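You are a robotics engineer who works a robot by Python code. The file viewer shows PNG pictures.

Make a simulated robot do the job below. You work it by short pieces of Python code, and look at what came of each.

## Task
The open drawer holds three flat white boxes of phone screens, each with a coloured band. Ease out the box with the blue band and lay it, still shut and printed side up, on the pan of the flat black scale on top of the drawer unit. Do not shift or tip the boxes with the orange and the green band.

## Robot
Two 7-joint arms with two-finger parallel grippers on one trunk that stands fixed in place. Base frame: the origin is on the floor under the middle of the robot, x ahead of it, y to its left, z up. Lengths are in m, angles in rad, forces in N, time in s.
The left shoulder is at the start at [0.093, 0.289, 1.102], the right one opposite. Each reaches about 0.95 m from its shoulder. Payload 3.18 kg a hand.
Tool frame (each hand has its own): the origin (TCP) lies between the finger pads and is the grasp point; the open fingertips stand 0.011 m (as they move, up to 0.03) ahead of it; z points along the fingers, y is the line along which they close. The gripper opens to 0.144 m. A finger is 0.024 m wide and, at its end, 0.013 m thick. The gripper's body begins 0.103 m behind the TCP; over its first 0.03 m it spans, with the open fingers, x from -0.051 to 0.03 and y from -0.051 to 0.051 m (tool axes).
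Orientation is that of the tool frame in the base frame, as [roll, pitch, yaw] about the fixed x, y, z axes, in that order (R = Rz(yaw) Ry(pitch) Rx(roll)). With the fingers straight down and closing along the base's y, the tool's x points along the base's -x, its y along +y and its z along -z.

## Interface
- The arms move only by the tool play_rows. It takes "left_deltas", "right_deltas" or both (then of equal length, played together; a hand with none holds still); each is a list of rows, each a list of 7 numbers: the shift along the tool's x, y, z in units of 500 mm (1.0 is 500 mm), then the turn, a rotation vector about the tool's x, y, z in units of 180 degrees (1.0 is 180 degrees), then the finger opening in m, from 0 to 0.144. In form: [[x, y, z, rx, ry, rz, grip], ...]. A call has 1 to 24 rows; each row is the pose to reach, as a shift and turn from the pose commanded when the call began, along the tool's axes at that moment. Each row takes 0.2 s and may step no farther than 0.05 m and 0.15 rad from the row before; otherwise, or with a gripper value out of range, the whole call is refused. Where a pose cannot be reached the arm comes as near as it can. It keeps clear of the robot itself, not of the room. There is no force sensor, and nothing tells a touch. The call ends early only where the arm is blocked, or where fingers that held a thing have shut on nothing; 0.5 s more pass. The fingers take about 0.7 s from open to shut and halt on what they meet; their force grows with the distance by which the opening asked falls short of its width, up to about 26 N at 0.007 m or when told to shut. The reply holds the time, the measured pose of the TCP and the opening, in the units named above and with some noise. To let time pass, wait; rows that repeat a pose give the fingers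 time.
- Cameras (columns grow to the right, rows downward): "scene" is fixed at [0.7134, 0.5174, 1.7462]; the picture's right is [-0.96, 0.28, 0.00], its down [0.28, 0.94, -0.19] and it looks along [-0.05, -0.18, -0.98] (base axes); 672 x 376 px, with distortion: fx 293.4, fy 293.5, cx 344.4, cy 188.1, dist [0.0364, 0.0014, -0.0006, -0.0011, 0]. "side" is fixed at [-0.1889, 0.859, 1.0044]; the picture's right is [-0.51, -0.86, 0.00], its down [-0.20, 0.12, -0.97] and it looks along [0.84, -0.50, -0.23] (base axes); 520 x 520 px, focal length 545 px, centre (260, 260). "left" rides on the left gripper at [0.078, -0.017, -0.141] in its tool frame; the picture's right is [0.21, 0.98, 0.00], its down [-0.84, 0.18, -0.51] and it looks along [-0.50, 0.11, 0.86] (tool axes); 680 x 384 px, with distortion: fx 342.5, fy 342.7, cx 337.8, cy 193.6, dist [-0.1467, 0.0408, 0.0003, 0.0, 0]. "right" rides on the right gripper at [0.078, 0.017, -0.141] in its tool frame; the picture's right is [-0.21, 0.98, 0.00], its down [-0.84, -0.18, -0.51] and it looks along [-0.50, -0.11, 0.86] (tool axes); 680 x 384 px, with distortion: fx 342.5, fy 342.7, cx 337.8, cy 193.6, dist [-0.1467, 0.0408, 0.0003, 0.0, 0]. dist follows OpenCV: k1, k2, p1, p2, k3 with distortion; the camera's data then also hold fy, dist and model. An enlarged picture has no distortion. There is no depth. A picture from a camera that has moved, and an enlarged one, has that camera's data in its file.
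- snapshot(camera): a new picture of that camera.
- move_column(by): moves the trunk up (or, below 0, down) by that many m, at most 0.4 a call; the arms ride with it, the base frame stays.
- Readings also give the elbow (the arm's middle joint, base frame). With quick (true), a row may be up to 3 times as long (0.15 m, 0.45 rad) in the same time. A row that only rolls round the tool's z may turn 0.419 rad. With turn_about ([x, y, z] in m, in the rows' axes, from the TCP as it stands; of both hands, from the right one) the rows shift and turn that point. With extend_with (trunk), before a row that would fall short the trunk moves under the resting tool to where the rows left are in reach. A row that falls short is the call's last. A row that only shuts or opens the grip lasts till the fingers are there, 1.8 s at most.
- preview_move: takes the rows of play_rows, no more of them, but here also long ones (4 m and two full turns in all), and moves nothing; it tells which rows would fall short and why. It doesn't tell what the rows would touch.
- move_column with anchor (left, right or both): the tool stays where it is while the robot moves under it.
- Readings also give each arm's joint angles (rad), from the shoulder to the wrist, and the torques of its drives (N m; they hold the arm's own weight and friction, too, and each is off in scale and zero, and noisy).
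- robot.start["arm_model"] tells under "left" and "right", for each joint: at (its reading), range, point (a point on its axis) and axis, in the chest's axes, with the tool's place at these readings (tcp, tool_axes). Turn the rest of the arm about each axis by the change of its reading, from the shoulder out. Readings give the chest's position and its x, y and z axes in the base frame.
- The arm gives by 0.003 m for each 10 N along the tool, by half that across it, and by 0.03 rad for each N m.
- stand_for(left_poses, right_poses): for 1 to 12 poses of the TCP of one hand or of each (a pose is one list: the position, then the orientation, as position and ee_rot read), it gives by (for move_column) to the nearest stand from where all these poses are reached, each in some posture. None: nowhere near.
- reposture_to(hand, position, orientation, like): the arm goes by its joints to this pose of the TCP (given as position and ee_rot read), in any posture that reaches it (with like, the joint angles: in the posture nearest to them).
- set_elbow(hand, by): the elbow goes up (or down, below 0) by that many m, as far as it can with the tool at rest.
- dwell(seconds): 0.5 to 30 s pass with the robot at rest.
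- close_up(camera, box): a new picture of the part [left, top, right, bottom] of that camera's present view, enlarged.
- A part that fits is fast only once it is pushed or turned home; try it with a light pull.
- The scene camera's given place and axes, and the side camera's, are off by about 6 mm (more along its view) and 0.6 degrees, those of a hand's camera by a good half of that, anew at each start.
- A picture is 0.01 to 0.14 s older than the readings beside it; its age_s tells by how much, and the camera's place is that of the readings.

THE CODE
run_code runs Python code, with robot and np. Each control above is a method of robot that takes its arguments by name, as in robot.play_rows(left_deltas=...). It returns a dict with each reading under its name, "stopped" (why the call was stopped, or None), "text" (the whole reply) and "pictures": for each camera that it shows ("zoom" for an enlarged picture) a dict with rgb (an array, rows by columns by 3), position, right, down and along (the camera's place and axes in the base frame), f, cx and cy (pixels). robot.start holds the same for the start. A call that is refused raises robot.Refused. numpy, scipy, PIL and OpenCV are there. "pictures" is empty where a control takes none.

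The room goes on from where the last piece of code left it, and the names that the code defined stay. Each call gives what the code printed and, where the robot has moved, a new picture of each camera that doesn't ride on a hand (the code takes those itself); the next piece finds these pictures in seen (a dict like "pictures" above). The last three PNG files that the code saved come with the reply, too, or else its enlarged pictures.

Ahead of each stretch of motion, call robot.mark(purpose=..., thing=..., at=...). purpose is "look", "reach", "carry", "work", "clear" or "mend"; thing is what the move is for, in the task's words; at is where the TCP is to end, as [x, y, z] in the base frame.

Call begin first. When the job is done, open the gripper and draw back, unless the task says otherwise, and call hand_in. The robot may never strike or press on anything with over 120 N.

Request:
begin()

```text
The code runs in /workdir/runs/start0.
clock: 0.0
left_position: [0.3546, 0.461, 1.0319]
left_ee_rot: [-3.141, 0.001, -3.141]
left_gripper_width: 0.144
left_joint angles: [0.564, 2.307, -0.182, 2.241, 2.749, -1.607, 0.862]
left_joint torques: [4.93, 11.69, 8.81, -5.47, -0.05, 0.0, 0.08]
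left_elbow: [0.0368, 0.5636, 1.3371]
right_position: [0.4958, 0.0095, 1.0213]
right_ee_rot: [-3.142, 0.001, -3.139]
right_gripper_width: 0.1434
right_joint angles: [2.239, 0.171, -1.642, 1.62, -1.726, 1.895, -2.32]
right_joint torques: [24.95, 3.97, 9.41, -2.78, 0.14, 0.19, -0.17]
right_elbow: [0.4177, -0.3197, 1.2627]
trunk travel left (down, up): [-0.186, 0.184]
chest position: [0.0729, -0.0007, 1.1067]
chest axes: [[0.9783, 0.0004, -0.2072], [-0.0004, 1.0, 0.0], [0.2072, 0.0001, 0.9783]]
at 0 s; pictures: scene, side
```

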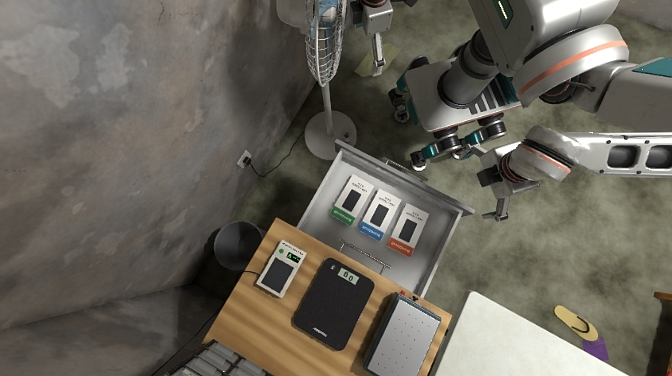

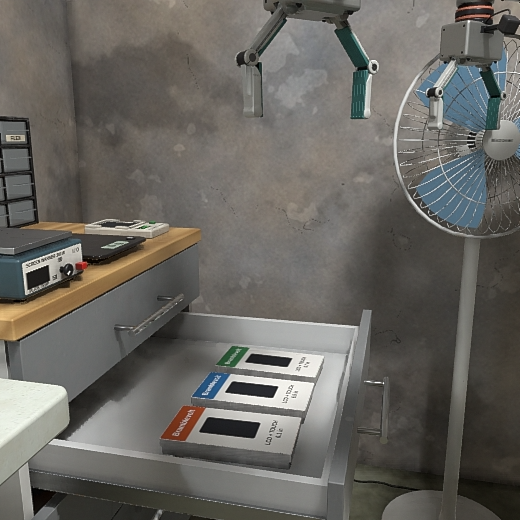

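```python
print(robot.start.keys())
for k,v in robot.start['pictures'].items():
    print(k,{a:b for a,b in v.items() if a!='rgb'})
print(robot.start['arm_model'])
from PIL import Image
Z={}
def cu(cam,box,name):
    r=robot.close_up(camera=cam,box=box)
    p=r['pictures']['zoom']; Z[name]=p
    Image.fromarray(p['rgb']).save(name+'.png')
    print(name,p['rgb'].shape,{a:b for a,b in p.items() if a!='rgb'})
    return p
cu('scene',[310,155,450,275],'s1')
cu('side',[140,320,340,490],'d1')
cu('scene',[250,230,400,370],'s2')
```

```text
dict_keys(['stopped', 'text', 'clock', 'left_position', 'left_ee_rot', 'left_gripper_width', 'left_joint angles', 'left_joint torques', 'left_elbow', 'right_position', 'right_ee_rot', 'right_gripper_width', 'right_joint angles', 'right_joint torques', 'right_elbow', 'trunk travel left (down, up)', 'chest position', 'chest axes', 'pictures', 'arm_model'])
scene {'position': array([0.7134, 0.5174, 1.7462]), 'right': array([-0.9597,  0.2811,  0.    ]), 'down': array([ 0.2761,  0.9427, -0.1874]), 'along': array([-0.0527, -0.1798, -0.9823]), 'f': 293.4, 'cx': 344.4, 'cy': 188.1, 'fy': 293.5, 'dist': array([ 0.0364,  0.0014, -0.0006, -0.0011,  0.    ]), 'model': 'radial', 'age_s': 0.025}
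right {'position': array([0.4175, 0.0254, 1.1625]), 'right': array([2.074e-01, 9.783e-01, 3.000e-04]), 'down': array([ 0.8433, -0.179 ,  0.5067]), 'along': array([ 0.4957, -0.1048, -0.8621]), 'f': 342.5, 'cx': 337.8, 'cy': 193.6, 'fy': 342.7, 'dist': array([-0.1467,  0.0408,  0.0003,  0.    ,  0.    ]), 'model': 'radial', 'age_s': 0.048}
left {'position': array([0.277 , 0.4419, 1.1753]), 'right': array([-2.090e-01,  9.779e-01,  4.000e-04]), 'down': array([0.8422, 0.1798, 0.5084]), 'along': array([ 0.4971,  0.1066, -0.8611]), 'f': 342.5, 'cx': 337.8, 'cy': 193.6, 'fy': 342.7, 'dist': array([-0.1467,  0.0408,  0.0003,  0.    ,  0.    ]), 'model': 'radial', 'age_s': 0.017}
side {'position': array([-0.1889,  0.859 ,  1.0044]), 'right': array([-0.5121, -0.8589,  0.    ]), 'down': array([-0.1965,  0.1172, -0.9735]), 'along': array([ 0.8361, -0.4986, -0.2288]), 'f': 545.0, 'cx': 260.0, 'cy': 260.0, 'age_s': 0.038}
{'left': {'at': [0.56357, 2.3082, -0.18134, 2.24153, 2.74837, -1.60658, 0.86254], 'range': [[-1.15192, 2.96706], [-0.40143, 2.56563], [-2.56563, 2.56563], [0.03491, 2.51327], [-2.86234, 2.86234], [-2.86234, 2.86234], [-3.00197, 3.00197]], 'point': [[0.02, 0.2156, 0.0], [0.02, 0.2886, 0.0], [-0.0192, 0.3694, 0.0621], [-0.0825, 0.5618, 0.2198], [0.0263, 0.543, 0.2385], [0.2389, 0.4596, 0.2316], [0.2504, 0.4596, 0.1778]], 'axis': [[0.0, -1.0, 0.0], [0.8454, 0.0, 0.5342], [0.3592, -0.7403, -0.5684], [0.2365, 0.6613, -0.7118], [-0.9304, 0.3652, 0.0301], [-0.7474, -0.5637, 0.3517], [-0.2086, -0.0006, 0.978]], 'slides': [False, False, False, False, False, False, False], 'tcp': [0.2913, 0.4598, -0.0139], 'tool_axes': [[-0.978, -0.0001, -0.2086], [-0.0002, 1.0, 0.0005], [0.2086, 0.0006, -0.978]]}, 'right': {'at': [2.23908, 0.17034, -1.6427, 1.62036, -1.72578, 1.89543, -2.31919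], 'range': [[-1.15192, 2.96706], [-0.40143, 2.56563], [-2.56563, 2.56563], [0.03491, 2.51327], [-2.86234, 2.86234], [-2.86234, 2.86234], [-3.00197, 3.00197]], 'point': [[0.02, -0.2156, 0.0], [0.02, -0.2886, 0.0], [0.1045, -0.3071, 0.0667], [0.3071, -0.3195, 0.2238], [0.3465, -0.2168, 0.2449], [0.3781, 0.0094, 0.249], [0.3895, 0.0094, 0.1952]], 'axis': [[0.0, -1.0, 0.0], [0.6197, 0.0, -0.7849], [0.7735, -0.1695, 0.6107], [-0.6085, 0.0708, 0.7904], [0.1386, 0.9902, 0.0181], [-0.5178, 0.589, -0.6204], [0.2065, 0.0, -0.9785]], 'slides': [False, False, False, False, False, False, False], 'tcp': [0.43, 0.0094, 0.0034], 'tool_axes': [[-0.9785, -0.0005, -0.2065], [-0.0005, 1.0, -0.0001], [0.2065, 0.0, -0.9785]]}}
s1 (378, 672, 3) {'position': array([0.7134, 0.5174, 1.7462]), 'right': array([-0.9597,  0.2811,  0.    ]), 'down': array([ 0.2761,  0.9427, -0.1874]), 'along': array([-0.0527, -0.1798, -0.9823]), 'f': 925.6, 'cx': 224.1, 'cy': 104.2, 'age_s': 0.025}
d1 (520, 520, 3) {'position': array([-0.1889,  0.859 ,  1.0044]), 'right': array([-0.5121, -0.8589,  0.    ]), 'down': array([-0.1965,  0.1172, -0.9735]), 'along': array([ 0.8361, -0.4986, -0.2288]), 'f': 1417.0, 'cx': 312.0, 'cy': -117.0, 'age_s': 0.038}
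s2 (378, 672, 3) {'position': array([0.7134, 0.5174, 1.7462]), 'right': array([-0.9597,  0.2811,  0.    ]), 'down': array([ 0.2761,  0.9427, -0.1874]), 'along': array([-0.0527, -0.1798, -0.9823]), 'f': 804.1, 'cx': 388.5, 'cy': -114.4, 'age_s': 0.025}
at 0 s; pictures: s1.png, d1.png, s2.png
```

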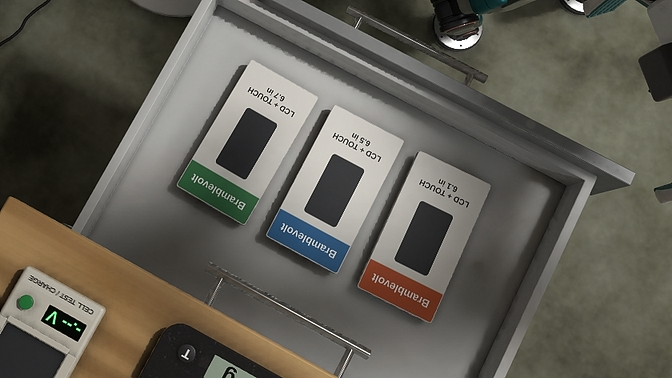

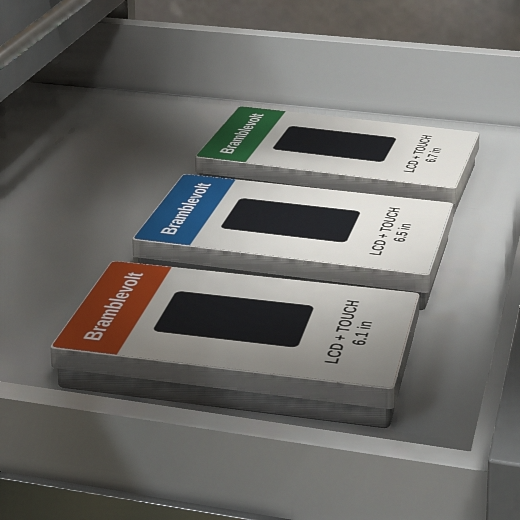

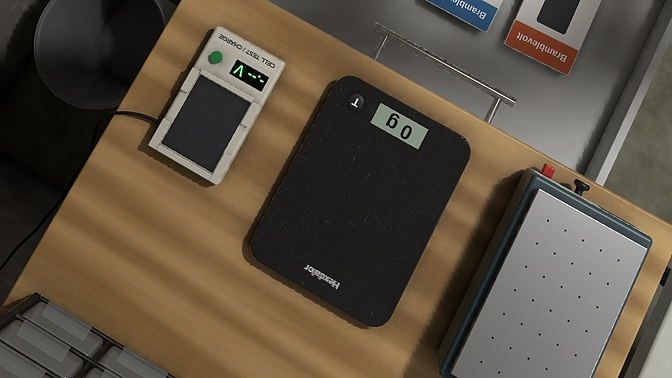

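```python
cu('side',[150,390,240,480],'d2')
cu('side',[230,385,320,475],'d3')
cu('side',[185,340,330,440],'d4')
```

```text
d2 (520, 520, 3) {'position': array([-0.1889,  0.859 ,  1.0044]), 'right': array([-0.5121, -0.8589,  0.    ]), 'down': array([-0.1965,  0.1172, -0.9735]), 'along': array([ 0.8361, -0.4986, -0.2288]), 'f': 3148.9, 'cx': 635.6, 'cy': -751.1, 'age_s': 0.038}
d3 (520, 520, 3) {'position': array([-0.1889,  0.859 ,  1.0044]), 'right': array([-0.5121, -0.8589,  0.    ]), 'down': array([-0.1965,  0.1172, -0.9735]), 'along': array([ 0.8361, -0.4986, -0.2288]), 'f': 3148.9, 'cx': 173.3, 'cy': -722.2, 'age_s': 0.038}
d4 (520, 520, 3) {'position': array([-0.1889,  0.859 ,  1.0044]), 'right': array([-0.5121, -0.8589,  0.    ]), 'down': array([-0.1965,  0.1172, -0.9735]), 'along': array([ 0.8361, -0.4986, -0.2288]), 'f': 1954.5, 'cx': 269.0, 'cy': -206.2, 'age_s': 0.038}
at 0 s; pictures: d2.png, d3.png, d4.png
```

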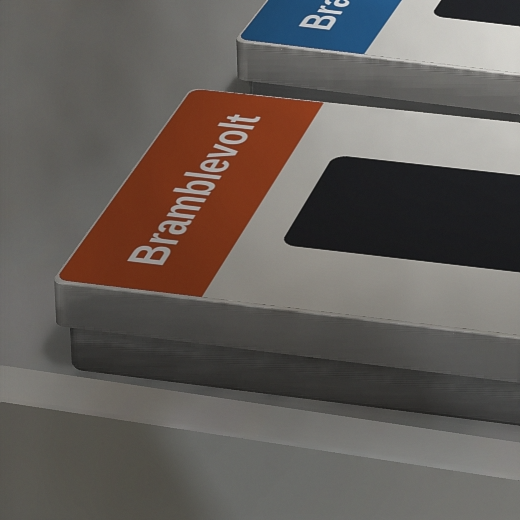

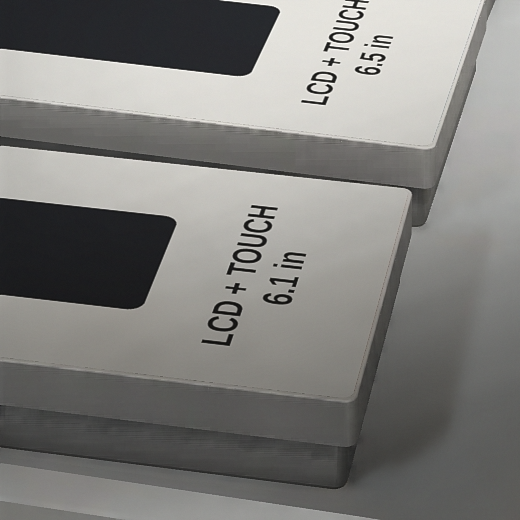

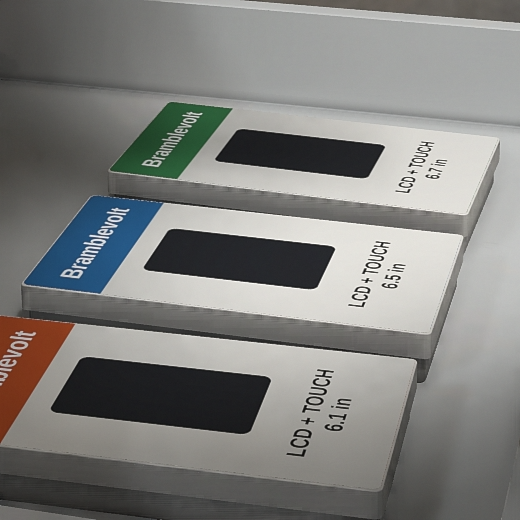

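```python
for c in ['left','right']:
    r=robot.snapshot(camera=c); p=r['pictures'][c]; Z[c+'0']=p
    Image.fromarray(p['rgb']).save(c+'0.png')
cu('scene',[325,170,435,262],'s3')
```

```text
s3 (378, 672, 3) {'position': array([0.7134, 0.5174, 1.7462]), 'right': array([-0.9597,  0.2811,  0.    ]), 'down': array([ 0.2761,  0.9427, -0.1874]), 'along': array([-0.0527, -0.1798, -0.9823]), 'f': 1207.2, 'cx': 189.8, 'cy': 74.3, 'age_s': 0.025}
at 0 s; pictures: left0.png, right0.png, s3.png
```

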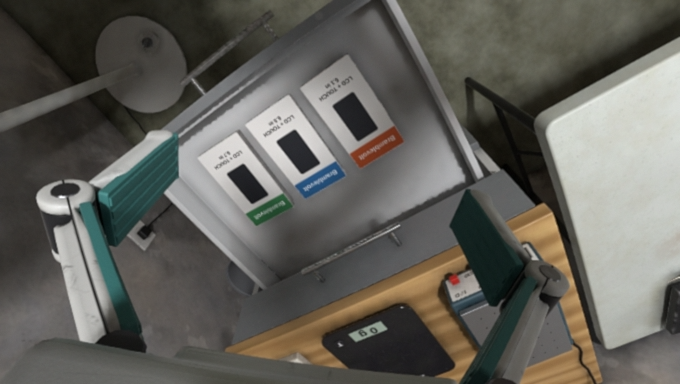

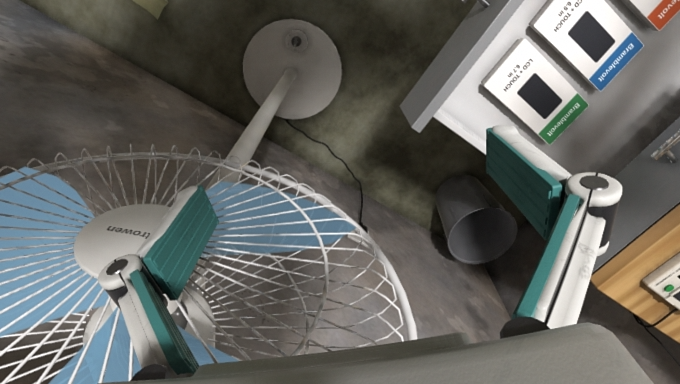

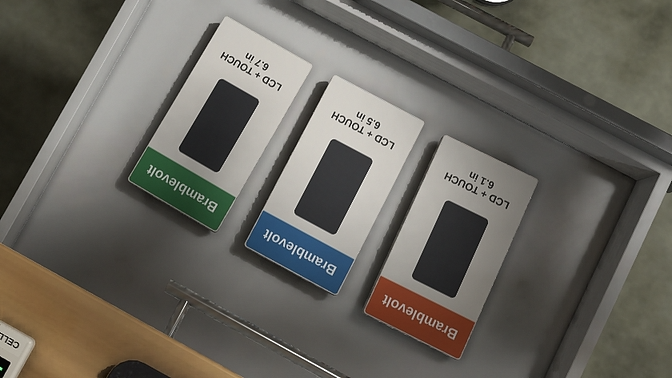

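```python
cu('left',[180,40,420,240],'l1')
cu('right',[470,0,680,150],'r1')
cu('side',[60,200,200,300],'d5')
```

```text
l1 (385, 680, 3) {'position': array([0.277 , 0.4419, 1.1753]), 'right': array([-2.090e-01,  9.779e-01,  4.000e-04]), 'down': array([0.8422, 0.1798, 0.5084]), 'along': array([ 0.4971,  0.1066, -0.8611]), 'f': 623.9, 'cx': 415.0, 'cy': 297.5, 'age_s': 0.017}
r1 (385, 680, 3) {'position': array([0.4175, 0.0254, 1.1625]), 'right': array([2.074e-01, 9.783e-01, 3.000e-04]), 'down': array([ 0.8433, -0.179 ,  0.5067]), 'along': array([ 0.4957, -0.1048, -0.8621]), 'f': 738.6, 'cx': -172.7, 'cy': 481.1, 'age_s': 0.048}
d5 (520, 520, 3) {'position': array([-0.1889,  0.859 ,  1.0044]), 'right': array([-0.5121, -0.8589,  0.    ]), 'down': array([-0.1965,  0.1172, -0.9735]), 'along': array([ 0.8361, -0.4986, -0.2288]), 'f': 2024.3, 'cx': 742.9, 'cy': 297.1, 'age_s': 0.038}
at 0 s; pictures: l1.png, r1.png, d5.png
```

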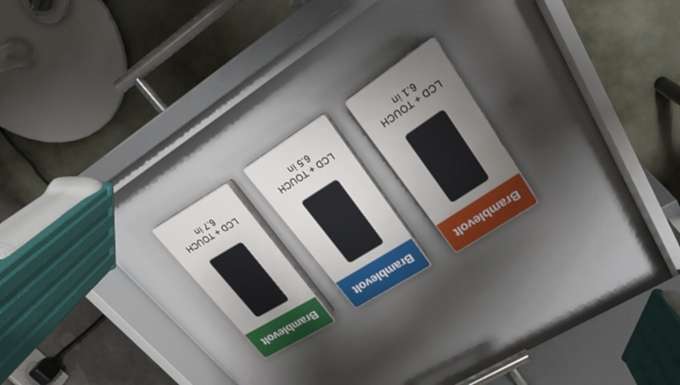

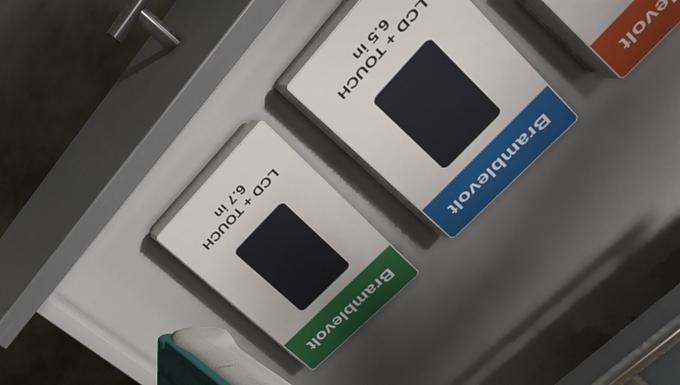

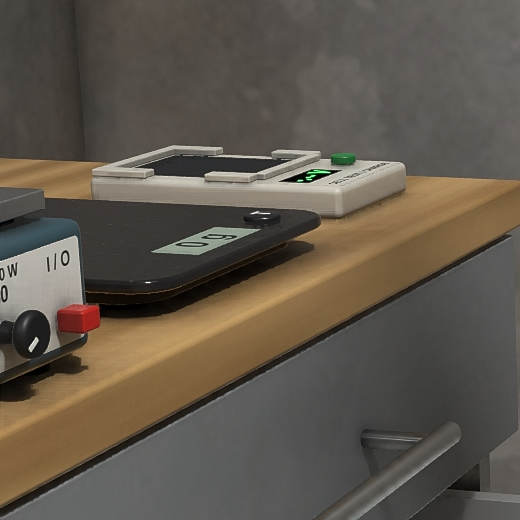

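```python
import cv2
np.set_printoptions(precision=4,suppress=True,linewidth=150)
def ray(p,uv):
    u,v=uv
    if 'dist' in p and p['dist'] is not None:
        K=np.array([[p['f'],0,p['cx']],[0,p.get('fy',p['f']),p['cy']],[0,0,1]])
        x,y=cv2.undistortPoints(np.array([[[u,v]]],float),K,np.array(p['dist']))[0,0]
    else:
        x=(u-p['cx'])/p['f']; y=(v-p['cy'])/p['f']
    d=x*np.array(p['right'])+y*np.array(p['down'])+np.array(p['along'])
    return np.array(p['position']),d/np.linalg.norm(d)
def proj(p,X):
    d=np.array(X)-p['position']; z=d@p['along']; x=d@p['right']/z; y=d@p['down']/z
    if 'dist' in p and p['dist'] is not None:
        k1,k2,p1,p2,k3=p['dist']; r2=x*x+y*y; s=1+k1*r2+k2*r2*r2+k3*r2**3
        x,y=x*s+2*p1*x*y+p2*(r2+2*x*x), y*s+p1*(r2+2*y*y)+2*p2*x*y
    return np.array([p['f']*x+p['cx'],p.get('fy',p['f'])*y+p['cy']])
def tri(obs):
    A=np.zeros((3,3));b=np.zeros(3);R=[]
    for n,uv in obs.items():
        o,d=ray(Z[n],uv);M=np.eye(3)-np.outer(d,d);A+=M;b+=M@o;R.append((o,M))
    X=np.linalg.solve(A,b)
    return X,np.array([np.linalg.norm(M@(X-o)) for o,M in R])
def onz(n,uv,z):
    o,d=ray(Z[n],uv); return o+d*(z-o[2])/d[2]
O={'gA':dict(s3=(224,15),l1=(152,229),r1=(157,238),d1=(480,133)),
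'gB':dict(s3=(313,65),l1=(227,181),r1=(260,119),d1=(457,188)),
'gC':dict(s3=(216,232),l1=(334,320),r1=(419,271),d1=(194,157)),
'gD':dict(s3=(127,180),l1=(265,359),r1=(312,371),d1=(240,106)),
'bA':dict(s3=(334,74),l1=(243,169),r1=(287,87),d1=(455,203)),
'bB':dict(s3=(425,119),l1=(324,113),d1=(429,276)),
'bC':dict(s3=(336,295),l1=(431,265),r1=(578,117),d1=(131,238)),
'bD':dict(s3=(244,246),l1=(355,309),r1=(451,239),d1=(185,174)),
'oA':dict(s3=(444,133),l1=(345,101),d1=(420,293)),
'oB':dict(s3=(538,179),l1=(434,36),d1=(394,390)),
'oC':dict(s3=(459,361),l1=(538,202),d1=(50,347)),
'oD':dict(s3=(363,311),l1=(455,253),r1=(622,79),d1=(114,261))}
P={}
for k,o in O.items():
    P[k],e=tri(o); print(k,P[k],e)
for b in 'gbo':
    print(b,[round(np.linalg.norm(P[b+i]-P[b+j]),4) for i,j in ['AB','DC','AD','BC']], [np.degrees(np.arctan2(*(P[b+j]-P[b+i])[[1,0]])).round(1) for i,j in ['AB','DC','AD','BC']])
print([np.linalg.norm(P[a]-P[b]).round(4) for a,b in [('gB','bA'),('gC','bD'),('bB','oA'),('bC','oD')]])
```

```text
gA [0.5963 0.2447 0.5805] [0.0121 0.0132 0.0035 0.0006]
gB [0.5275 0.3167 0.5803] [0.0129 0.0125 0.0032 0.0005]
gC [0.6669 0.4467 0.5796] [0.0125 0.0147 0.0051 0.0006]
gD [0.7357 0.3744 0.5805] [0.0126 0.0137 0.0039 0.0011]
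bA [0.5105 0.3318 0.5811] [0.0124 0.0127 0.0036 0.0009]
bB [0.4419 0.4002 0.5783] [0.0107 0.011  0.0006]
bC [0.5751 0.5366 0.5799] [0.0115 0.0129 0.0054 0.0007]
bD [0.6456 0.4663 0.58  ] [0.0131 0.0136 0.0047 0.0014]
oA [0.4276 0.4178 0.5782] [0.0115 0.0109 0.001 ]
oB [0.3547 0.4862 0.577 ] [0.0114 0.0103 0.0016]
oC [0.4855 0.6264 0.5769] [0.0126 0.0108 0.0024]
oD [0.5552 0.558  0.5799] [0.0115 0.0126 0.0053 0.0012]
g [np.float64(0.0996), np.float64(0.0998), np.float64(0.1904), np.float64(0.1906)] [np.float64(133.7), np.float64(133.6), np.float64(42.9), np.float64(43.0)]
b [np.float64(0.097), np.float64(0.0996), np.float64(0.1906), np.float64(0.1907)] [np.float64(135.1), np.float64(135.1), np.float64(44.9), np.float64(45.7)]
o [np.float64(0.0999), np.float64(0.0976), np.float64(0.1896), np.float64(0.1918)] [np.float64(136.9), np.float64(135.6), np.float64(47.7), np.float64(47.0)]
[np.float64(0.0227), np.float64(0.0289), np.float64(0.0227), np.float64(0.0293)]
at 0 s; pictures: none, as the robot has not moved
```

```python
cu('side',[225,0,395,140],'d6')
cu('scene',[460,140,560,230],'s4')
cu('left',[290,260,500,384],'l2')
for n in ['d6','s4']:
    for dy in [-0.072,0.072]:
        print(n,proj(Z[n],np.array(robot.start['left_position'])+[0,dy,-0.011]))
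```

```text
d6 (520, 520, 3) {'position': array([-0.1889,  0.859 ,  1.0044]), 'right': array([-0.5121, -0.8589,  0.    ]), 'down': array([-0.1965,  0.1172, -0.9735]), 'along': array([ 0.8361, -0.4986, -0.2288]), 'f': 1667.1, 'cx': 107.1, 'cy': 795.3, 'age_s': 0.038}
s4 (378, 672, 3) {'position': array([0.7134, 0.5174, 1.7462]), 'right': array([-0.9597,  0.2811,  0.    ]), 'down': array([ 0.2761,  0.9427, -0.1874]), 'along': array([-0.0527, -0.1798, -0.9823]), 'f': 1238.2, 'cx': -354.2, 'cy': 201.4, 'age_s': 0.025}
l2 (385, 680, 3) {'position': array([0.277 , 0.4419, 1.1753]), 'right': array([-0.209 ,  0.9779,  0.0004]), 'down': array([0.8422, 0.1798, 0.5084]), 'along': array([ 0.4971,  0.1066, -0.8611]), 'f': 950.1, 'cx': 166.2, 'cy': -185.8, 'age_s': 0.017}
d6 [412.189  362.2243]
d6 [111.654 357.399]
s4 [151.6889  63.2354]
s4 [238.46   289.0309]
at 0 s; pictures: d6.png, s4.png, l2.png
```

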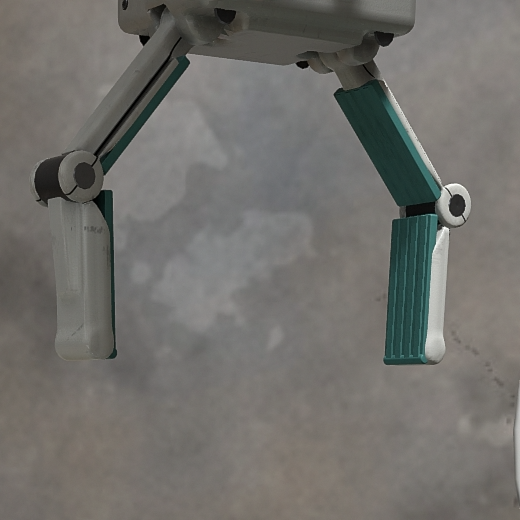

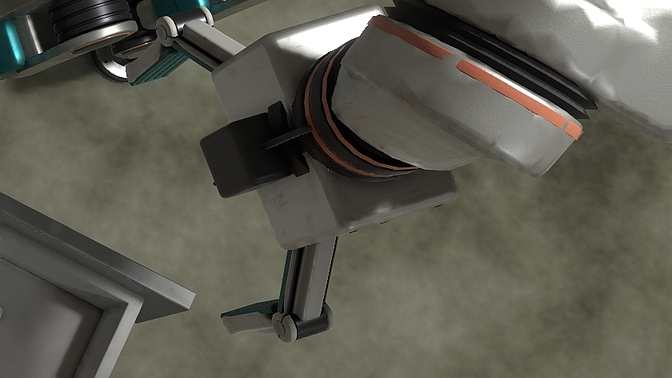

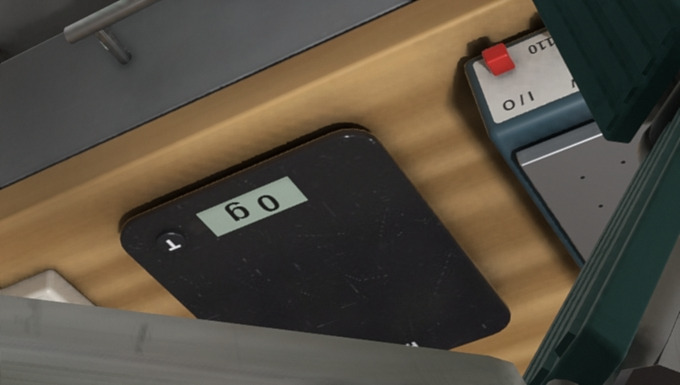

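```python
from scipy.optimize import least_squares
from scipy.spatial.transform import Rotation as Rot
O.update({'e1':dict(s2=(381,102),l2=(195,214),d5=(254,229)),
'e2':dict(s2=(428,129),l2=(288,176),d5=(199,256)),
'e3':dict(s2=(418,150),l2=(308,200),d5=(151,252)),
'e4':dict(s2=(370,122),l2=(218,237),d5=(211,227)),
'T':dict(s2=(356,101),l2=(172,245),d5=(261,213))})
L0=np.array(robot.start['left_position'])
KN=[('d6',(384,364),L0+[0.012,-0.072,-0.011]),('d6',(424,364),L0+[-0.012,-0.072,-0.011]),
    ('s4',(220,312),L0+[0.012,0.072,-0.011]),('s4',(132,87),L0+[0.012,-0.072,-0.011])]
for n,uv,X in KN: print(n,uv,proj(Z[n],X))
cams='sdlr'
def adj(p,x):
    q=dict(p);R=Rot.from_rotvec(x[3:6]).as_matrix()
    B=np.array([p['right'],p['down'],p['along']]).T
    q['position']=p['position']+B@x[:3]
    B2=B@R
    q['right'],q['down'],q['along']=B2.T
    return q
sig={'s':[.005,.005,.008,.008,.008,.008],'d':[.005,.005,.008,.008,.008,.008],'l':[.003,.003,.004,.005,.005,.005],'r':[.003,.003,.004,.005,.005,.005]}
def bundle(O,KN):
    keys=list(O)
    x0=np.concatenate([np.zeros(24)]+[tri(O[k])[0] for k in keys])
    def f(x):
        C={c:x[6*i:6*i+6] for i,c in enumerate(cams)}
        Q={n:adj(Z[n],C[n[0]]) for n in Z}
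        r=[C[c]/sig[c] for c in cams]
        for i,k in enumerate(keys):
            for n,uv in O[k].items(): r.append((proj(Q[n],x[24+3*i:27+3*i])-uv)/1.2)
        for n,uv,X in KN: r.append((proj(Q[n],X)-uv)/4)
        return np.concatenate(r)
    s=least_squares(f,x0,loss='soft_l1')
    C={c:s.x[6*i:6*i+6] for i,c in enumerate(cams)}
    print('rms',np.sqrt(np.mean(s.fun**2)),'max',abs(s.fun).max())
    return C,{k:s.x[24+3*i:27+3*i] for i,k in enumerate(keys)}
C,P=bundle(O,KN)
print(C)
for k in P: print(k,P[k])
def rep():
    for b in 'gbo':
        print(b,np.array([np.linalg.norm(P[b+i]-P[b+j]) for i,j in ['AB','DC','AD','BC']]), np.array([np.degrees(np.arctan2(*(P[b+j]-P[b+i])[[1,0]])).round(1) for i,j in ['AB','DC','AD','BC']]), np.mean([P[b+i] for i in 'ABCD'],0))
    print(np.array([np.linalg.norm(P[a]-P[b]).round(4) for a,b in [('gB','bA'),('gC','bD'),('bB','oA'),('bC','oD')]]))
rep()
def onz(n,uv,z):
    o,d=ray(adj(Z[n],C[n[0]]),uv); return o+d*(z-o[2])/d[2]
zs=np.mean([P['e%d'%i][2] for i in (1,2,3,4)])
SC=np.array([onz('s2',uv,zs) for uv in [(341,69),(477,141),(380,334),(242,256)]]);print(SC,SC.mean(0),[np.linalg.norm(SC[i]-SC[i-1]) for i in range(4)],[np.degrees(np.arctan2(*(SC[i]-SC[i-1])[[1,0]])) for i in range(4)])
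```

```text
d6 (384, 364) [393.0447 362.8201]
d6 (424, 364) [431.9025 361.6108]
s4 (220, 312) [219.3857 294.7427]
s4 (132, 87) [133.197   68.5616]
rms 0.6439580001992344 max 4.056850209328881
{'s': array([-0.0003, -0.0029,  0.0022,  0.0107,  0.0015,  0.0031]), 'd': array([ 0.0032, -0.0011,  0.0019,  0.001 ,  0.0004,  0.0033]), 'l': array([ 0.0064,  0.0002,  0.0036,  0.0014,  0.0058, -0.0045]), 'r': array([-0.0015,  0.0006, -0.0002, -0.0022, -0.0019,  0.0032])}
gA [0.5948 0.2427 0.5824]
gB [0.5264 0.3143 0.5825]
gC [0.6647 0.4441 0.5826]
gD [0.7333 0.3717 0.5829]
bA [0.5092 0.3296 0.5833]
bB [0.439  0.3992 0.5823]
bC [0.5731 0.5334 0.5834]
bD [0.6432 0.4631 0.5829]
oA [0.4246 0.4163 0.5828]
oB [0.352  0.4839 0.5821]
oC [0.481  0.6228 0.5833]
oD [0.5529 0.5548 0.5836]
e1 [0.7379 0.5694 0.8183]
e2 [0.6947 0.6109 0.8181]
e3 [0.7115 0.6277 0.8186]
e4 [0.7553 0.5866 0.8182]
T [0.7633 0.5601 0.8214]
g [0.099  0.0998 0.1893 0.1896] [133.7 133.5  43.   43.2] [0.6298 0.3432 0.5826]
b [0.0988 0.0993 0.1892 0.1897] [135.2 135.   44.9  45. ] [0.5411 0.4313 0.583 ]
o [0.0992 0.099  0.1888 0.1895] [137.  136.6  47.2  47.1] [0.4526 0.5194 0.583 ]
[0.0231 0.0286 0.0224 0.0294]
[[0.7698 0.5215 0.8183]
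 [0.647  0.6388 0.8183]
 [0.8048 0.7958 0.8183]
 [0.9254 0.6799 0.8183]] [0.7867 0.659  0.8183] [np.float64(0.22199714268413534), np.float64(0.16985250264869103), np.float64(0.22267156308576025), np.float64(0.16726003480256912)] [np.float64(-134.48719448921213), np.float64(136.31698067316725), np.float64(44.847738093898755), np.float64(-43.89645879483914)]
at 0 s; pictures: none, as the robot has not moved
```

```python
u=np.array([np.cos(np.pi/4),np.sin(np.pi/4),0]);v=np.array([-u[1],u[0],0]);ez=np.array([0,0,1.])
q=adj(Z['d3'],C['d'])
for dz in [0,0.012,0.014]: print(dz,proj(q,P['oB']-ez*dz))
for dz in [0.022,0.024,0.026,0.028]: print(dz,proj(q,P['oB']-ez*dz+0.003*u-0.003*v))
q=adj(Z['d2'],C['d'])
for dz in [0,0.012,0.014]: print(dz,proj(q,P['oC']-ez*dz))
for dz in [0.022,0.024,0.026,0.028]: print(dz,proj(q,P['oC']-ez*dz-0.003*u-0.003*v))
Z['d0']=robot.start['pictures']['side'];Z['s0']=robot.start['pictures']['scene']
def tri2(obs):
    A=np.zeros((3,3));b=np.zeros(3);R=[]
    for n,uv in obs.items():
        o,d=ray(adj(Z[n],C[n[0]]),uv);M=np.eye(3)-np.outer(d,d);A+=M;b+=M@o;R.append((o,M))
    X=np.linalg.solve(A,b)
    return X,np.array([np.linalg.norm(M@(X-o)) for o,M in R])
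Bc=np.mean([P['b'+i] for i in 'ABCD'],0)
for nm,o in dict(front=dict(s1=(629,185),d0=(329,483)),handle=dict(s2=(516,102),d0=(133,333)),handle2=dict(s2=(375,26),d5=(452,430)),warm=dict(s2=(539,189),l2=(515,153))).items():
    X,e=tri2(o);print(nm,X,e,(X-Bc)@u,(X-Bc)@v)
def Rtool(yaw,tilt):
    # y axis along yaw+90deg; fingers lean forward (toward +u) by tilt
    uu=np.array([np.cos(yaw),np.sin(yaw),0]);y=np.array([-uu[1],uu[0],0])
    z=-ez*np.cos(tilt)+uu*np.sin(tilt);x=np.cross(y,z)
    return np.array([x,y,z]).T
def pose(p,R): return [float(a) for a in list(p)+list(Rot.from_matrix(R).as_euler('xyz'))]
Sc=SC.mean(0)+0.02*u+0.01*v
for t in [0,10,20,25,30,35]:
    R=Rtool(np.pi/4,np.radians(t))
    r=robot.stand_for(left_poses=[pose(Bc,R),pose(Bc+ez*0.3,R),pose(Sc+ez*0.07,R),pose(Sc+ez*0.025,R)])
    print(t,r['text'])
```

```text
0 [355.6993 404.4988]
0.012 [355.1831 450.2711]
0.014 [355.0974 457.8668]
0.022 [344.655  478.8816]
0.024 [344.5765 486.4002]
0.026 [344.498  493.9095]
0.028 [344.4197 501.4097]
0 [ 53.1604 280.4114]
0.012 [ 55.3689 324.2611]
0.014 [ 55.7354 331.5393]
0.022 [ 73.4857 355.4957]
0.024 [ 73.8396 362.7146]
0.026 [ 74.1931 369.9251]
0.028 [ 74.5462 377.1272]
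front [0.2123 0.5322 0.6419] [0.0008 0.0008] -0.1611922519517405 0.3038568791191643
handle [0.5783 0.6223 0.7101] [0.0006 0.0006] 0.16130793117070732 0.10871585512760196
handle2 [0.7204 0.483  0.7098] [0.0005 0.0005] 0.16325740631325175 -0.090263175775408
warm [0.6037 0.6951 0.8623] [0.0019 0.0019] 0.2307535058753106 0.14226255796963144
0 by: None
10 by: None
20 by: None
25 by: -0.1
30 by: -0.1
35 by: -0.1
at 0 s; pictures: scene, side
```

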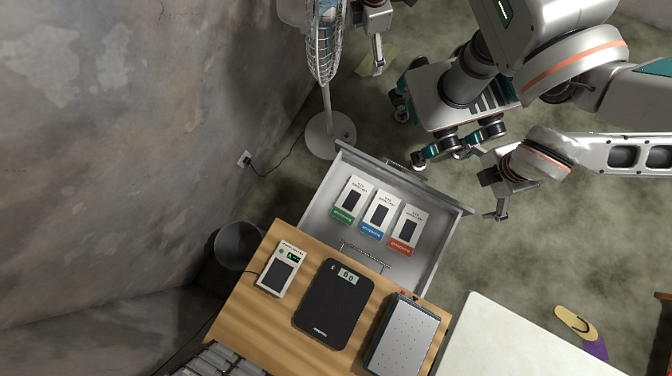

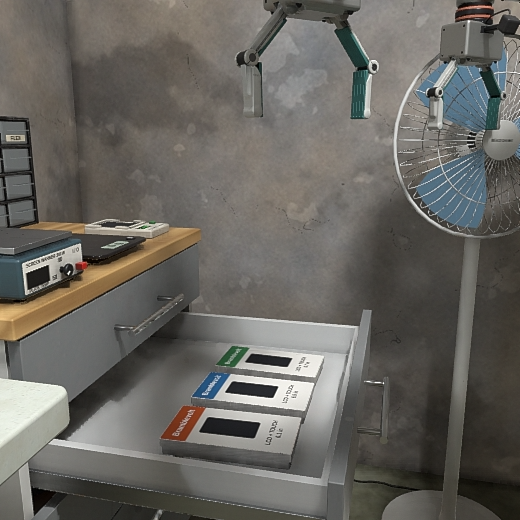

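```python
FL=np.diag([-1.,-1,1])
for flip in [0,1]:
  for t in [25,30,35,40]:
    R=Rtool(np.pi/4,np.radians(t))
    if flip: R=R@FL
    print(flip,t,[robot.stand_for(left_poses=[pose(p,R)])['text'] for p in [Bc,Bc+ez*0.3,Sc+ez*0.07,Sc+ez*0.025]])
R0=Rot.from_euler('xyz',robot.start['left_ee_rot']).as_matrix()
def row(p0,R0,p,R,g):
    return [float(a) for a in list(R0.T@(p-p0)/0.5)+list(Rot.from_matrix(R0.T@R).as_rotvec()/np.pi)+[g]]
for flip in [0,1]:
  for t in [27,35]:
    R=Rtool(np.pi/4,np.radians(t))
    if flip: R=R@FL
    r=robot.preview_move(left_deltas=[row(L0,R0,p,R,0.112) for p in [Bc+ez*0.08,Bc,Bc+ez*0.3,Sc+ez*0.07,Sc+ez*0.025]])
    print(flip,t,r['text'])
print(tri2(dict(d0=(500,140),r0=(128,238))))
print(tri2(dict(s0=(330,134),r0=(291,68))))
```

```text
0 25 ['by: 0.0', 'by: 0.0', 'by: -0.1', 'by: -0.1']
0 30 ['by: 0.0', 'by: 0.0', 'by: -0.1', 'by: -0.1']
0 35 ['by: 0.0', 'by: 0.0', 'by: -0.1', 'by: -0.1']
0 40 ['by: 0.0', 'by: 0.0', 'by: -0.1', 'by: -0.1']
1 25 ['by: 0.0', 'by: 0.0', 'by: -0.1', 'by: -0.1']
1 30 ['by: 0.0', 'by: 0.0', 'by: -0.1', 'by: -0.1']
1 35 ['by: 0.0', 'by: 0.0', 'by: -0.1', 'by: -0.1']
1 40 ['by: 0.0', 'by: 0.0', 'by: -0.1', 'by: -0.1']
0 27 left hand would fall short: row 2 (row 2: joint 1, 2 at its end (1 is at the shoulder); short by 0.022 m and 0.0 rad; another posture of the arm reaches the last pose; with extend_with the robot looks for a place from which the rows are in reach)
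0 35 every row is in reach
1 27 left hand would fall short: row 2 (row 2: joint 1, 2 at its end (1 is at the shoulder); short by 0.021 m and 0.0 rad; another posture of the arm reaches the last pose; with extend_with the robot looks for a place from which the rows are in reach)
1 35 left hand would fall short: row 2 (row 2: joint 1, 2 at its end (1 is at the shoulder); short by 0.045 m and 0.0 rad; another posture of the arm reaches the last pose; with extend_with the robot looks for a place from which the rows are in reach)
Traceback (most recent call last):
  File "code9", line 16, in <module>
    print(tri2(dict(d0=(500,140),r0=(128,238))))
          ~~~~^^^^^^^^^^^^^^^^^^^^^^^^^^^^^^^^^
  File "code8", line 12, in tri2
    o,d=ray(adj(Z[n],C[n[0]]),uv);M=np.eye(3)-np.outer(d,d);A+=M;b+=M@o;R.append((o,M))
                ~^^^
KeyError: 'r0'
at 0 s; pictures: scene, side
```

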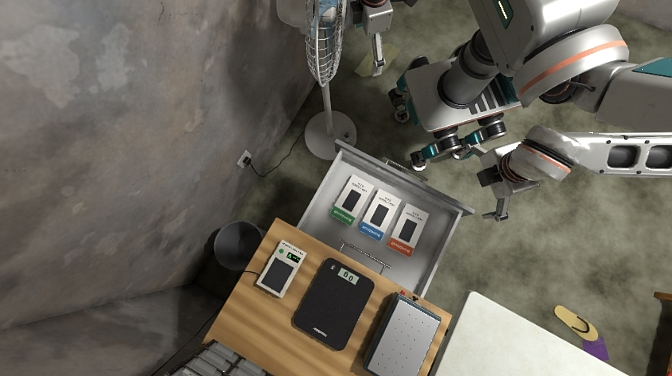

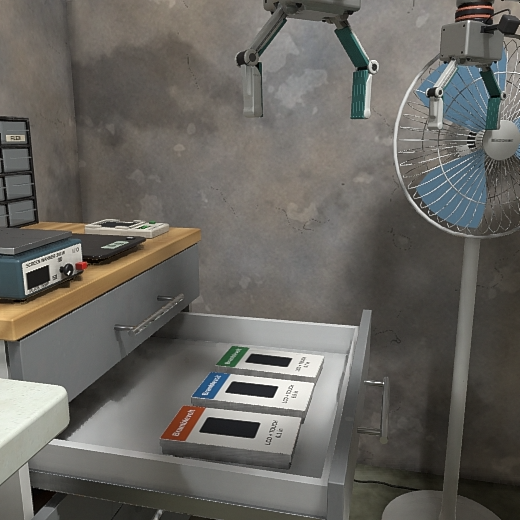

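```python
print('fan hub',tri2(dict(d0=(500,140),right0=(128,238))))
print('table corner',tri2(dict(s0=(471,291),d0=(66,388),left0=(541,121))))
AM=robot.start['arm_model']['left']
at=np.array(AM['at']);RG=np.array(AM['range']);PT=np.array(AM['point']);AX=np.array(AM['axis']);AX/=np.linalg.norm(AX,axis=1)[:,None]
cp=np.array(robot.start['chest position']);CR=np.array(robot.start['chest axes']).T
def fk(q,cp=cp,CR=CR):
    R=np.eye(3);t=np.zeros(3);pts=[]
    for i in range(7):
        pts.append(R@PT[i]+t)
        Ri=Rot.from_rotvec(AX[i]*(q[i]-at[i])).as_matrix()
        t=t+R@(PT[i]-Ri@PT[i]);R=R@Ri
    return cp+CR@(R@np.array(AM['tcp'])+t),CR@R@TA,np.array([cp+CR@p for p in pts])
for TA in [np.array(AM['tool_axes']).T,np.array(AM['tool_axes'])]:
    print(fk(at)[:2])
print(fk(at)[2])
```

```text
fan hub (array([ 0.5257, -0.1415,  0.9891]), array([0.0048, 0.0048]))
table corner (array([0.3575, 0.7588, 0.7435]), array([0.0029, 0.0062, 0.0083]))
(array([0.3548, 0.4592, 1.0327]), array([[-1.    , -0.0005,  0.0014],
       [-0.0005,  1.    ,  0.0006],
       [-0.0014,  0.0005, -1.    ]]))
(array([0.3548, 0.4592, 1.0327]), array([[-0.9136, -0.0004, -0.4067],
       [-0.0006,  1.    ,  0.0003],
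       [ 0.4067,  0.0006, -0.9136]]))
[[0.0924 0.2149 1.1026]
 [0.0924 0.2879 1.1026]
 [0.0668 0.3687 1.1714]
 [0.0375 0.5611 1.3388]
 [0.1478 0.5423 1.3346]
 [0.3544 0.459  1.2838]
 [0.3545 0.459  1.2288]]
at 0 s; pictures: none, as the robot has not moved
```

```python
TA=Rot.from_matrix(np.array(AM['tool_axes']).T).as_matrix()
def swivel(pts):
    S,E,W=pts[1],pts[3],pts[5];n=(W-S)/np.linalg.norm(W-S)
    up=ez-n*(n@ez);up/=np.linalg.norm(up);lf=np.cross(up,n)
    return np.arctan2((E-S)@up,(E-S)@lf)
def ik(p,R,q0,sw=None):
    def f(q):
        pp,RR,pts=fk(q)
        r=[(pp-p)*10,Rot.from_matrix(RR@R.T).as_rotvec()*3]
        r.append([(swivel(pts)-sw)*1.0] if sw is not None else (q-q0)*0.01)
        return np.concatenate(r)
    s=least_squares(f,q0)
    return s.x,np.linalg.norm(s.fun[:6])
print('swivel now',np.degrees(swivel(fk(at)[2])))
from scipy.spatial.transform import Slerp
for flip,t in [(0,27),(1,33),(1,38)]:
    R=Rtool(np.pi/4,np.radians(t))
    if flip: R=R@FL
    G=Bc-0.012*u+0.005*ez
    for swd in [30,10,-10,-30]:
        q=at.copy();sl=Slerp([0,1],Rot.from_matrix([R0,R]));s0=swivel(fk(at)[2])
        for s in np.linspace(0,1,12):
            q,e=ik(L0+(G+0.08*ez-L0)*s,sl(s).as_matrix(),q,s0+(np.radians(swd)-s0)*s)
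        print(flip,t,swd,'pre ',q,round(e,4),fk(q)[2][3])
        pl=G+0.08*ez
        for nm,p in [('grasp',G),('up',G+0.3*ez),('over',Sc-0.012*u+0.07*ez),('set',Sc-0.012*u+0.029*ez)]:
            for s in np.linspace(0,1,5): q,e=ik(pl+(p-pl)*s,R,q,np.radians(swd))
            pl=p
            print('        ',nm,q,round(e,4),fk(q)[2][3])
```

```text
swivel now 30.539895638261232
0 27 30 pre  [-1.2453  2.2022  0.7551  2.0392  1.1664 -1.3488  2.5976] 0.0 [0.3255 0.5691 1.107 ]
         grasp [-1.5062  2.2568  0.8584  1.8727  1.0123 -1.2788  2.6164] 0.0 [0.3356 0.5547 1.0466]
         up [-0.4859  2.1895  0.5391  2.234   1.7402 -1.465   2.3771] 0.0 [0.2564 0.5752 1.2576]
         over [-1.1388  2.422   0.9234  0.6497  2.1031 -1.2295  1.0657] 0.0 [0.3794 0.5092 1.1484]
         set [-1.2186  2.4203  0.9602  0.6415  2.0547 -1.1651  1.064 ] 0.0 [0.3821 0.5091 1.1263]
0 27 10 pre  [-1.7176  2.0581  1.3593  2.0392  1.1768 -1.6133  2.4598] 0.0 [0.275  0.5953 1.0276]
         grasp [-1.9257  2.1417  1.4217  1.8727  0.995  -1.488   2.4335] 0.0 [0.278  0.5775 0.9796]
         up [-0.94    1.98    1.1141  2.234   1.8004 -1.8723  2.4512] 0.0 [0.2535 0.6107 1.1598]
         over [-1.2698  2.3768  1.3444  0.6497  1.8211 -1.3718  1.1183] 0.0 [0.3754 0.518  1.1217]
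         set [-1.3501  2.3793  1.3819  0.6415  1.7713 -1.3045  1.1106] 0.0 [0.3768 0.5172 1.1001]
0 27 -10 pre  [-2.3045  2.1018  2.0761  2.0391  1.1506 -1.8568  2.318 ] 0.0 [0.2267 0.588  0.9432]
         grasp [-2.4058  2.1865  2.0438  1.8726  0.9383 -1.6688  2.2434] 0.0 [0.2217 0.569  0.9084]
         up [-1.7181  1.9771  2.0097  2.2339  1.9113 -2.3231  2.5722] 0.0 [0.256  0.6111 1.0558]
         over [-1.4176  2.3759  1.7793  0.6497  1.5557 -1.5108  1.134 ] 0.0 [0.3758 0.5182 1.0932]
         set [-1.4954  2.3823  1.815   0.6415  1.5051 -1.4392  1.1196] 0.0 [0.3756 0.5166 1.0721]
0 27 -30 pre  [-2.6602  2.2997  2.5667  2.0391  1.08   -2.0597  2.1501] 0.0 [0.1862 0.5481 0.8639]
         grasp [-2.7237  2.3638  2.5095  1.8725  0.8393 -1.8048  2.0295] 0.0 [0.1734 0.5302 0.8414]
         up [-2.1778  2.1788  2.5879  2.2337  2.4183 -3.1416  3.0864] 0.0038 [0.2633 0.5773 0.9595]
         over [-1.5498  2.4195  2.2013  0.6496  1.292  -1.6326  1.1145] 0.0 [0.3804 0.5097 1.0665]
         set [-1.6231  2.4285  2.2336  0.6414  1.2415 -1.5561  1.0937] 0.0 [0.3788 0.5075 1.0459]
1 33 30 pre  [-1.2916  2.2308  0.7587  2.0697  1.0846 -1.4747 -0.3915] 0.0 [0.3334 0.5623 1.0968]
         grasp [-1.5428  2.2888  0.8507  1.8934  0.9344 -1.4047 -0.3756] 0.0 [0.3415 0.5467 1.036 ]
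         up [-0.53    2.1979  0.5642  2.2943  1.6368 -1.5521 -0.6138] 0.0 [0.2647 0.5729 1.2527]
         over [-1.0784  2.3493  0.8779  0.8656  1.8851 -1.1135 -1.9089] 0.0 [0.3597 0.5303 1.1597]
         set [-1.166   2.3477  0.9189  0.8528  1.8253 -1.0555 -1.8962] 0.0 [0.3636 0.5301 1.1371]
1 33 10 pre  [-1.7461  2.0833  1.3372  2.0697  1.079  -1.7058 -0.559 ] 0.0 [0.2796 0.5903 1.019 ]
         grasp [-1.9454  2.1682  1.3906  1.8934  0.8948 -1.5781 -0.582 ] 0.0 [0.2812 0.5716 0.9711]
         up [-0.9929  1.9908  1.137   2.2943  1.7138 -1.9528 -0.5738] 0.0 [0.2596 0.6088 1.1532]
         over [-1.2628  2.2862  1.3333  0.8656  1.6434 -1.2966 -1.873 ] 0.0 [0.3534 0.5428 1.1211]
         set [-1.3512  2.2907  1.3755  0.8528  1.5847 -1.2337 -1.871 ] 0.0 [0.3553 0.5415 1.0993]
1 33 -10 pre  [-2.3197  2.1175  2.0327  2.0696  1.0317 -1.9059 -0.7398] 0.0 [0.2262 0.5843 0.9362]
         grasp [-2.417   2.2025  1.9973  1.8933  0.8153 -1.7142 -0.8039] 0.0 [0.2208 0.5649 0.902 ]
         up [-1.7591  1.9917  2.0101  2.2942  1.834  -2.3972 -0.4814] 0.0 [0.2583 0.6086 1.0473]
         over [-1.4766  2.2867  1.8148  0.8655  1.4176 -1.4684 -1.8802] 0.0 [0.3532 0.5427 1.0801]
         set [-1.5601  2.2968  1.8531  0.8527  1.3594 -1.3987 -1.8885] 0.0 [0.3529 0.5403 1.0591]
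1 33 -30 pre  [-2.6866  2.3082  2.5258  2.0695  0.9333 -2.0529 -0.9556] 0.0 [0.1799 0.5452 0.8584]
         grasp [-2.7449  2.3716  2.4655  1.8933  0.6944 -1.7979 -1.054 ] 0.0 [0.1676 0.5272 0.837 ]
         up [-2.2064  2.1793  2.5592  2.2942  2.2911 -3.1416 -0.049 ] 0.0174 [0.2593 0.5768 0.9538]
         over [-1.66    2.3509  2.2697  0.8647  3.3671 -4.6688  0.2519] 0.0 [0.3591 0.5299 1.0416]
         set [-1.7353  2.3643  2.3014  0.8519  3.3716 -4.7461  0.2965] 0.0 [0.3567 0.5267 1.0214]
1 38 30 pre  [-1.3355  2.2596  0.7621  2.0845  1.0369 -1.5909 -0.2716] 0.0 [0.3408 0.5553 1.0865]
         grasp [-1.5775  2.3204  0.8445  1.8992  0.8904 -1.5178 -0.2606] 0.0 [0.3468 0.5385 1.0256]
         up [-0.5794  2.2086  0.5888  2.3378  1.5658 -1.6446 -0.487 ] 0.0 [0.2742 0.5701 1.2468]
         over [-1.0497  2.3086  0.8515  0.9946  1.7021 -1.0511 -1.7648] 0.0 [0.3481 0.5415 1.1635]
         set [-1.1434  2.3078  0.8959  0.9776  1.6338 -0.9995 -1.7405] 0.0 [0.3529 0.5411 1.1405]
1 38 10 pre  [-1.7715  2.1095  1.3164  2.0845  1.0096 -1.7929 -0.4594] 0.0 [0.2842 0.5849 1.0106]
         grasp [-1.9627  2.1956  1.3627  1.8992  0.8251 -1.6618 -0.4817] 0.0 [0.2847 0.5653 0.9629]
         up [-1.0459  2.0047  1.1562  2.3378  1.6506 -2.0362 -0.4723] 0.0 [0.2663 0.6062 1.1462]
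         over [-1.2693  2.2347  1.3304  0.9946  1.4954 -1.2517 -1.7587] 0.0 [0.3401 0.556  1.1181]
         set [-1.3636  2.2414  1.3761  0.9775  1.4304 -1.1928 -1.749 ] 0.0 [0.3425 0.5541 1.0961]
1 38 -10 pre  [-2.3288  2.1342  1.9895  2.0844  0.9367 -1.9532 -0.6706] 0.0 [0.2268 0.5804 0.9299]
         grasp [-2.4224  2.2199  1.953   1.8991  0.7196 -1.7591 -0.7262] 0.0 [0.2212 0.5604 0.8961]
         up [-1.7937  2.0075  2.0022  2.3377  1.774  -2.4718 -0.4032] 0.0 [0.2609 0.6058 1.0392]
         over [-1.528   2.2374  1.8452  0.9945  1.2977 -1.4339 -1.7941] 0.0 [0.3389 0.5554 1.0698]
         set [-1.6146  2.2508  1.8844  0.9775  1.2342 -1.3658 -1.7972] 0.0 [0.3387 0.5523 1.0489]
1 38 -30 pre  [-2.7042  2.3163  2.4848  2.0843  0.8096 -2.049  -0.9242] 0.0 [0.1755 0.5424 0.854 ]
         grasp [-2.757   2.3798  2.4227  1.8991  0.5751 -1.797  -1.0021] 0.0 [0.1639 0.5243 0.8334]
         up [-2.2344  2.1825  2.5325  2.338   2.1733 -3.1416 -0.0506] 0.0318 [0.2557 0.5757 0.9477]
         over [-1.7425  2.3159  2.3195  0.9944  1.091  -1.5845 -1.8672] 0.0 [0.3449 0.54   1.0244]
         set [-1.8178  2.3327  2.3495  0.9774  1.0288 -1.5067 -1.8811] 0.0 [0.342  0.536  1.0045]
at 0 s; pictures: none, as the robot has not moved
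```

```python
TILT=np.radians(35)
RGp=Rtool(np.pi/4,TILT)@FL
G=Bc-0.012*u+0.006*ez
pre=G+0.14*ez
qpre,e=ik(pre,RGp,np.array([1.4,1.06,-1.8,2.07,1.08,-1.7,-0.56]),np.radians(0))
print(qpre,e)
for s in np.linspace(0,1,11):
    p,R,pts=fk(at+(qpre-at)*s);print(round(s,1),p,R[:,2],'dev',np.linalg.norm(np.cross(p-L0,(pre-L0)/np.linalg.norm(pre-L0))).round(3),'elb',pts[3],'wr',pts[5])
q=qpre;pl=pre
for nm,p in [('grasp',G),('up',G+0.3*ez),('over',Sc-0.012*u+0.07*ez),('set',Sc-0.012*u+0.029*ez)]:
    for s in np.linspace(0,1,5): q,e=ik(pl+(p-pl)*s,RGp,q)
    pl=p;print(nm,q,round(e,4),fk(q)[2][3])
```

```text
[ 1.2354  1.1113 -1.4736  2.1823  1.2039 -1.9499 -0.5778] 1.6796860477928972e-12
0.0 [0.3548 0.4592 1.0327] [ 0.0014  0.0006 -1.    ] dev 0.002 elb [0.0375 0.5611 1.3388] wr [0.3544 0.459  1.2838]
0.1 [0.3572 0.4971 0.9986] [ 0.0085  0.0218 -0.9997] dev 0.042 elb [0.0362 0.5901 1.3   ] wr [0.355  0.4915 1.2496]
0.2 [0.3612 0.525  0.959 ] [ 0.0079  0.0477 -0.9988] dev 0.077 elb [0.041 0.614 1.259] wr [0.3592 0.513  1.2098]
0.3 [0.3683 0.5428 0.9165] [ 0.0051  0.0799 -0.9968] dev 0.104 elb [0.0518 0.6323 1.2174] wr [0.367  0.5227 1.1668]
0.4 [0.3794 0.5506 0.8739] [ 0.0063  0.1198 -0.9928] dev 0.12 elb [0.0686 0.6449 1.1764] wr [0.3778 0.5205 1.1231]
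0.5 [0.3951 0.549  0.8335] [ 0.018   0.1679 -0.9856] dev 0.126 elb [0.0909 0.6516 1.1373] wr [0.3905 0.5068 1.0809]
0.6 [0.4155 0.5387 0.7976] [ 0.0467  0.2228 -0.9737] dev 0.122 elb [0.118  0.6523 1.1015] wr [0.4037 0.4828 1.0421]
0.7 [0.4404 0.5205 0.768 ] [ 0.0978  0.2809 -0.9547] dev 0.107 elb [0.1491 0.6473 1.0699] wr [0.4158 0.4501 1.0077]
0.8 [0.4691 0.4949 0.7462] [ 0.1749  0.3363 -0.9254] dev 0.081 elb [0.1832 0.6367 1.0432] wr [0.4251 0.4106 0.9785]
0.9 [0.5005 0.4623 0.733 ] [ 0.2787  0.3809 -0.8816] dev 0.045 elb [0.2191 0.621  1.0222] wr [0.4305 0.3668 0.9543]
1.0 [0.5327 0.4229 0.729 ] [ 0.4056  0.4056 -0.8192] dev 0.0 elb [0.2558 0.6004 1.0072] wr [0.4308 0.3211 0.9346]
grasp [ 1.0545  0.9722 -1.5878  1.8992  0.8463 -1.6519 -0.6044] 0.0 [0.2647 0.5711 0.9491]
up [ 1.5944  1.1726 -1.3882  2.3123  1.7671 -2.2847 -0.4849] 0.0 [0.2598 0.6116 1.077 ]
over [ 1.6109  0.8699 -1.2409  0.9209  1.3373 -1.479  -1.8505] 0.0001 [0.3476 0.5471 1.0694]
set [ 1.551   0.8632 -1.2562  0.9064  1.3008 -1.3915 -1.8527] 0.0 [0.3469 0.5453 1.0533]
at 0 s; pictures: none, as the robot has not moved
```

```python
robot.mark(purpose='reach',thing='box with the blue band',at=[float(a) for a in G])
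ps=pose(pre,RGp)
last=robot.reposture_to(hand='left',position=ps[:3],orientation=ps[3:],like=[float(a) for a in qpre])
print(last['text'])
def snap(cam,name):
    r=robot.snapshot(camera=cam);p=r['pictures'][cam];Z[name]=p;Image.fromarray(p['rgb']).save(name+'.png');return r
snap('left','l3')
pc=np.array([proj(Z['l3'],P['b'+i]) for i in 'ABCD']);print(pc)
```

```text
clock: 3.5
left_position: [0.5315, 0.4232, 0.7296]
left_ee_rot: [3.142, -0.611, 0.786]
left_gripper_width: 0.144
left_joint angles: [1.213, 1.11, -1.445, 2.185, 1.21, -1.962, -0.579]
left_joint torques: [14.38, 5.02, 10.95, 2.27, -0.88, -0.49, 0.04]
left_elbow: [0.2537, 0.6018, 1.0062]
right_position: [0.4958, 0.0094, 1.0213]
right_ee_rot: [-3.142, 0.001, -3.139]
right_gripper_width: 0.1434
right_joint angles: [2.239, 0.169, -1.642, 1.62, -1.726, 1.895, -2.32]
right_joint torques: [24.33, 3.84, 9.79, -3.27, 0.07, 0.18, -0.15]
right_elbow: [0.4177, -0.3197, 1.2627]
trunk travel left (down, up): [-0.186, 0.184]
chest position: [0.073, -0.0008, 1.1065]
chest axes: [[0.9782, -0.0001, -0.2077], [0.0001, 1.0, 0.0], [0.2077, 0.0, 0.9782]]
[[357.4625 300.9174]
 [247.849  284.1985]
 [287.1936  78.0042]
 [390.6551 100.096 ]]
at 4 s; pictures: scene, side, l3.png
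```

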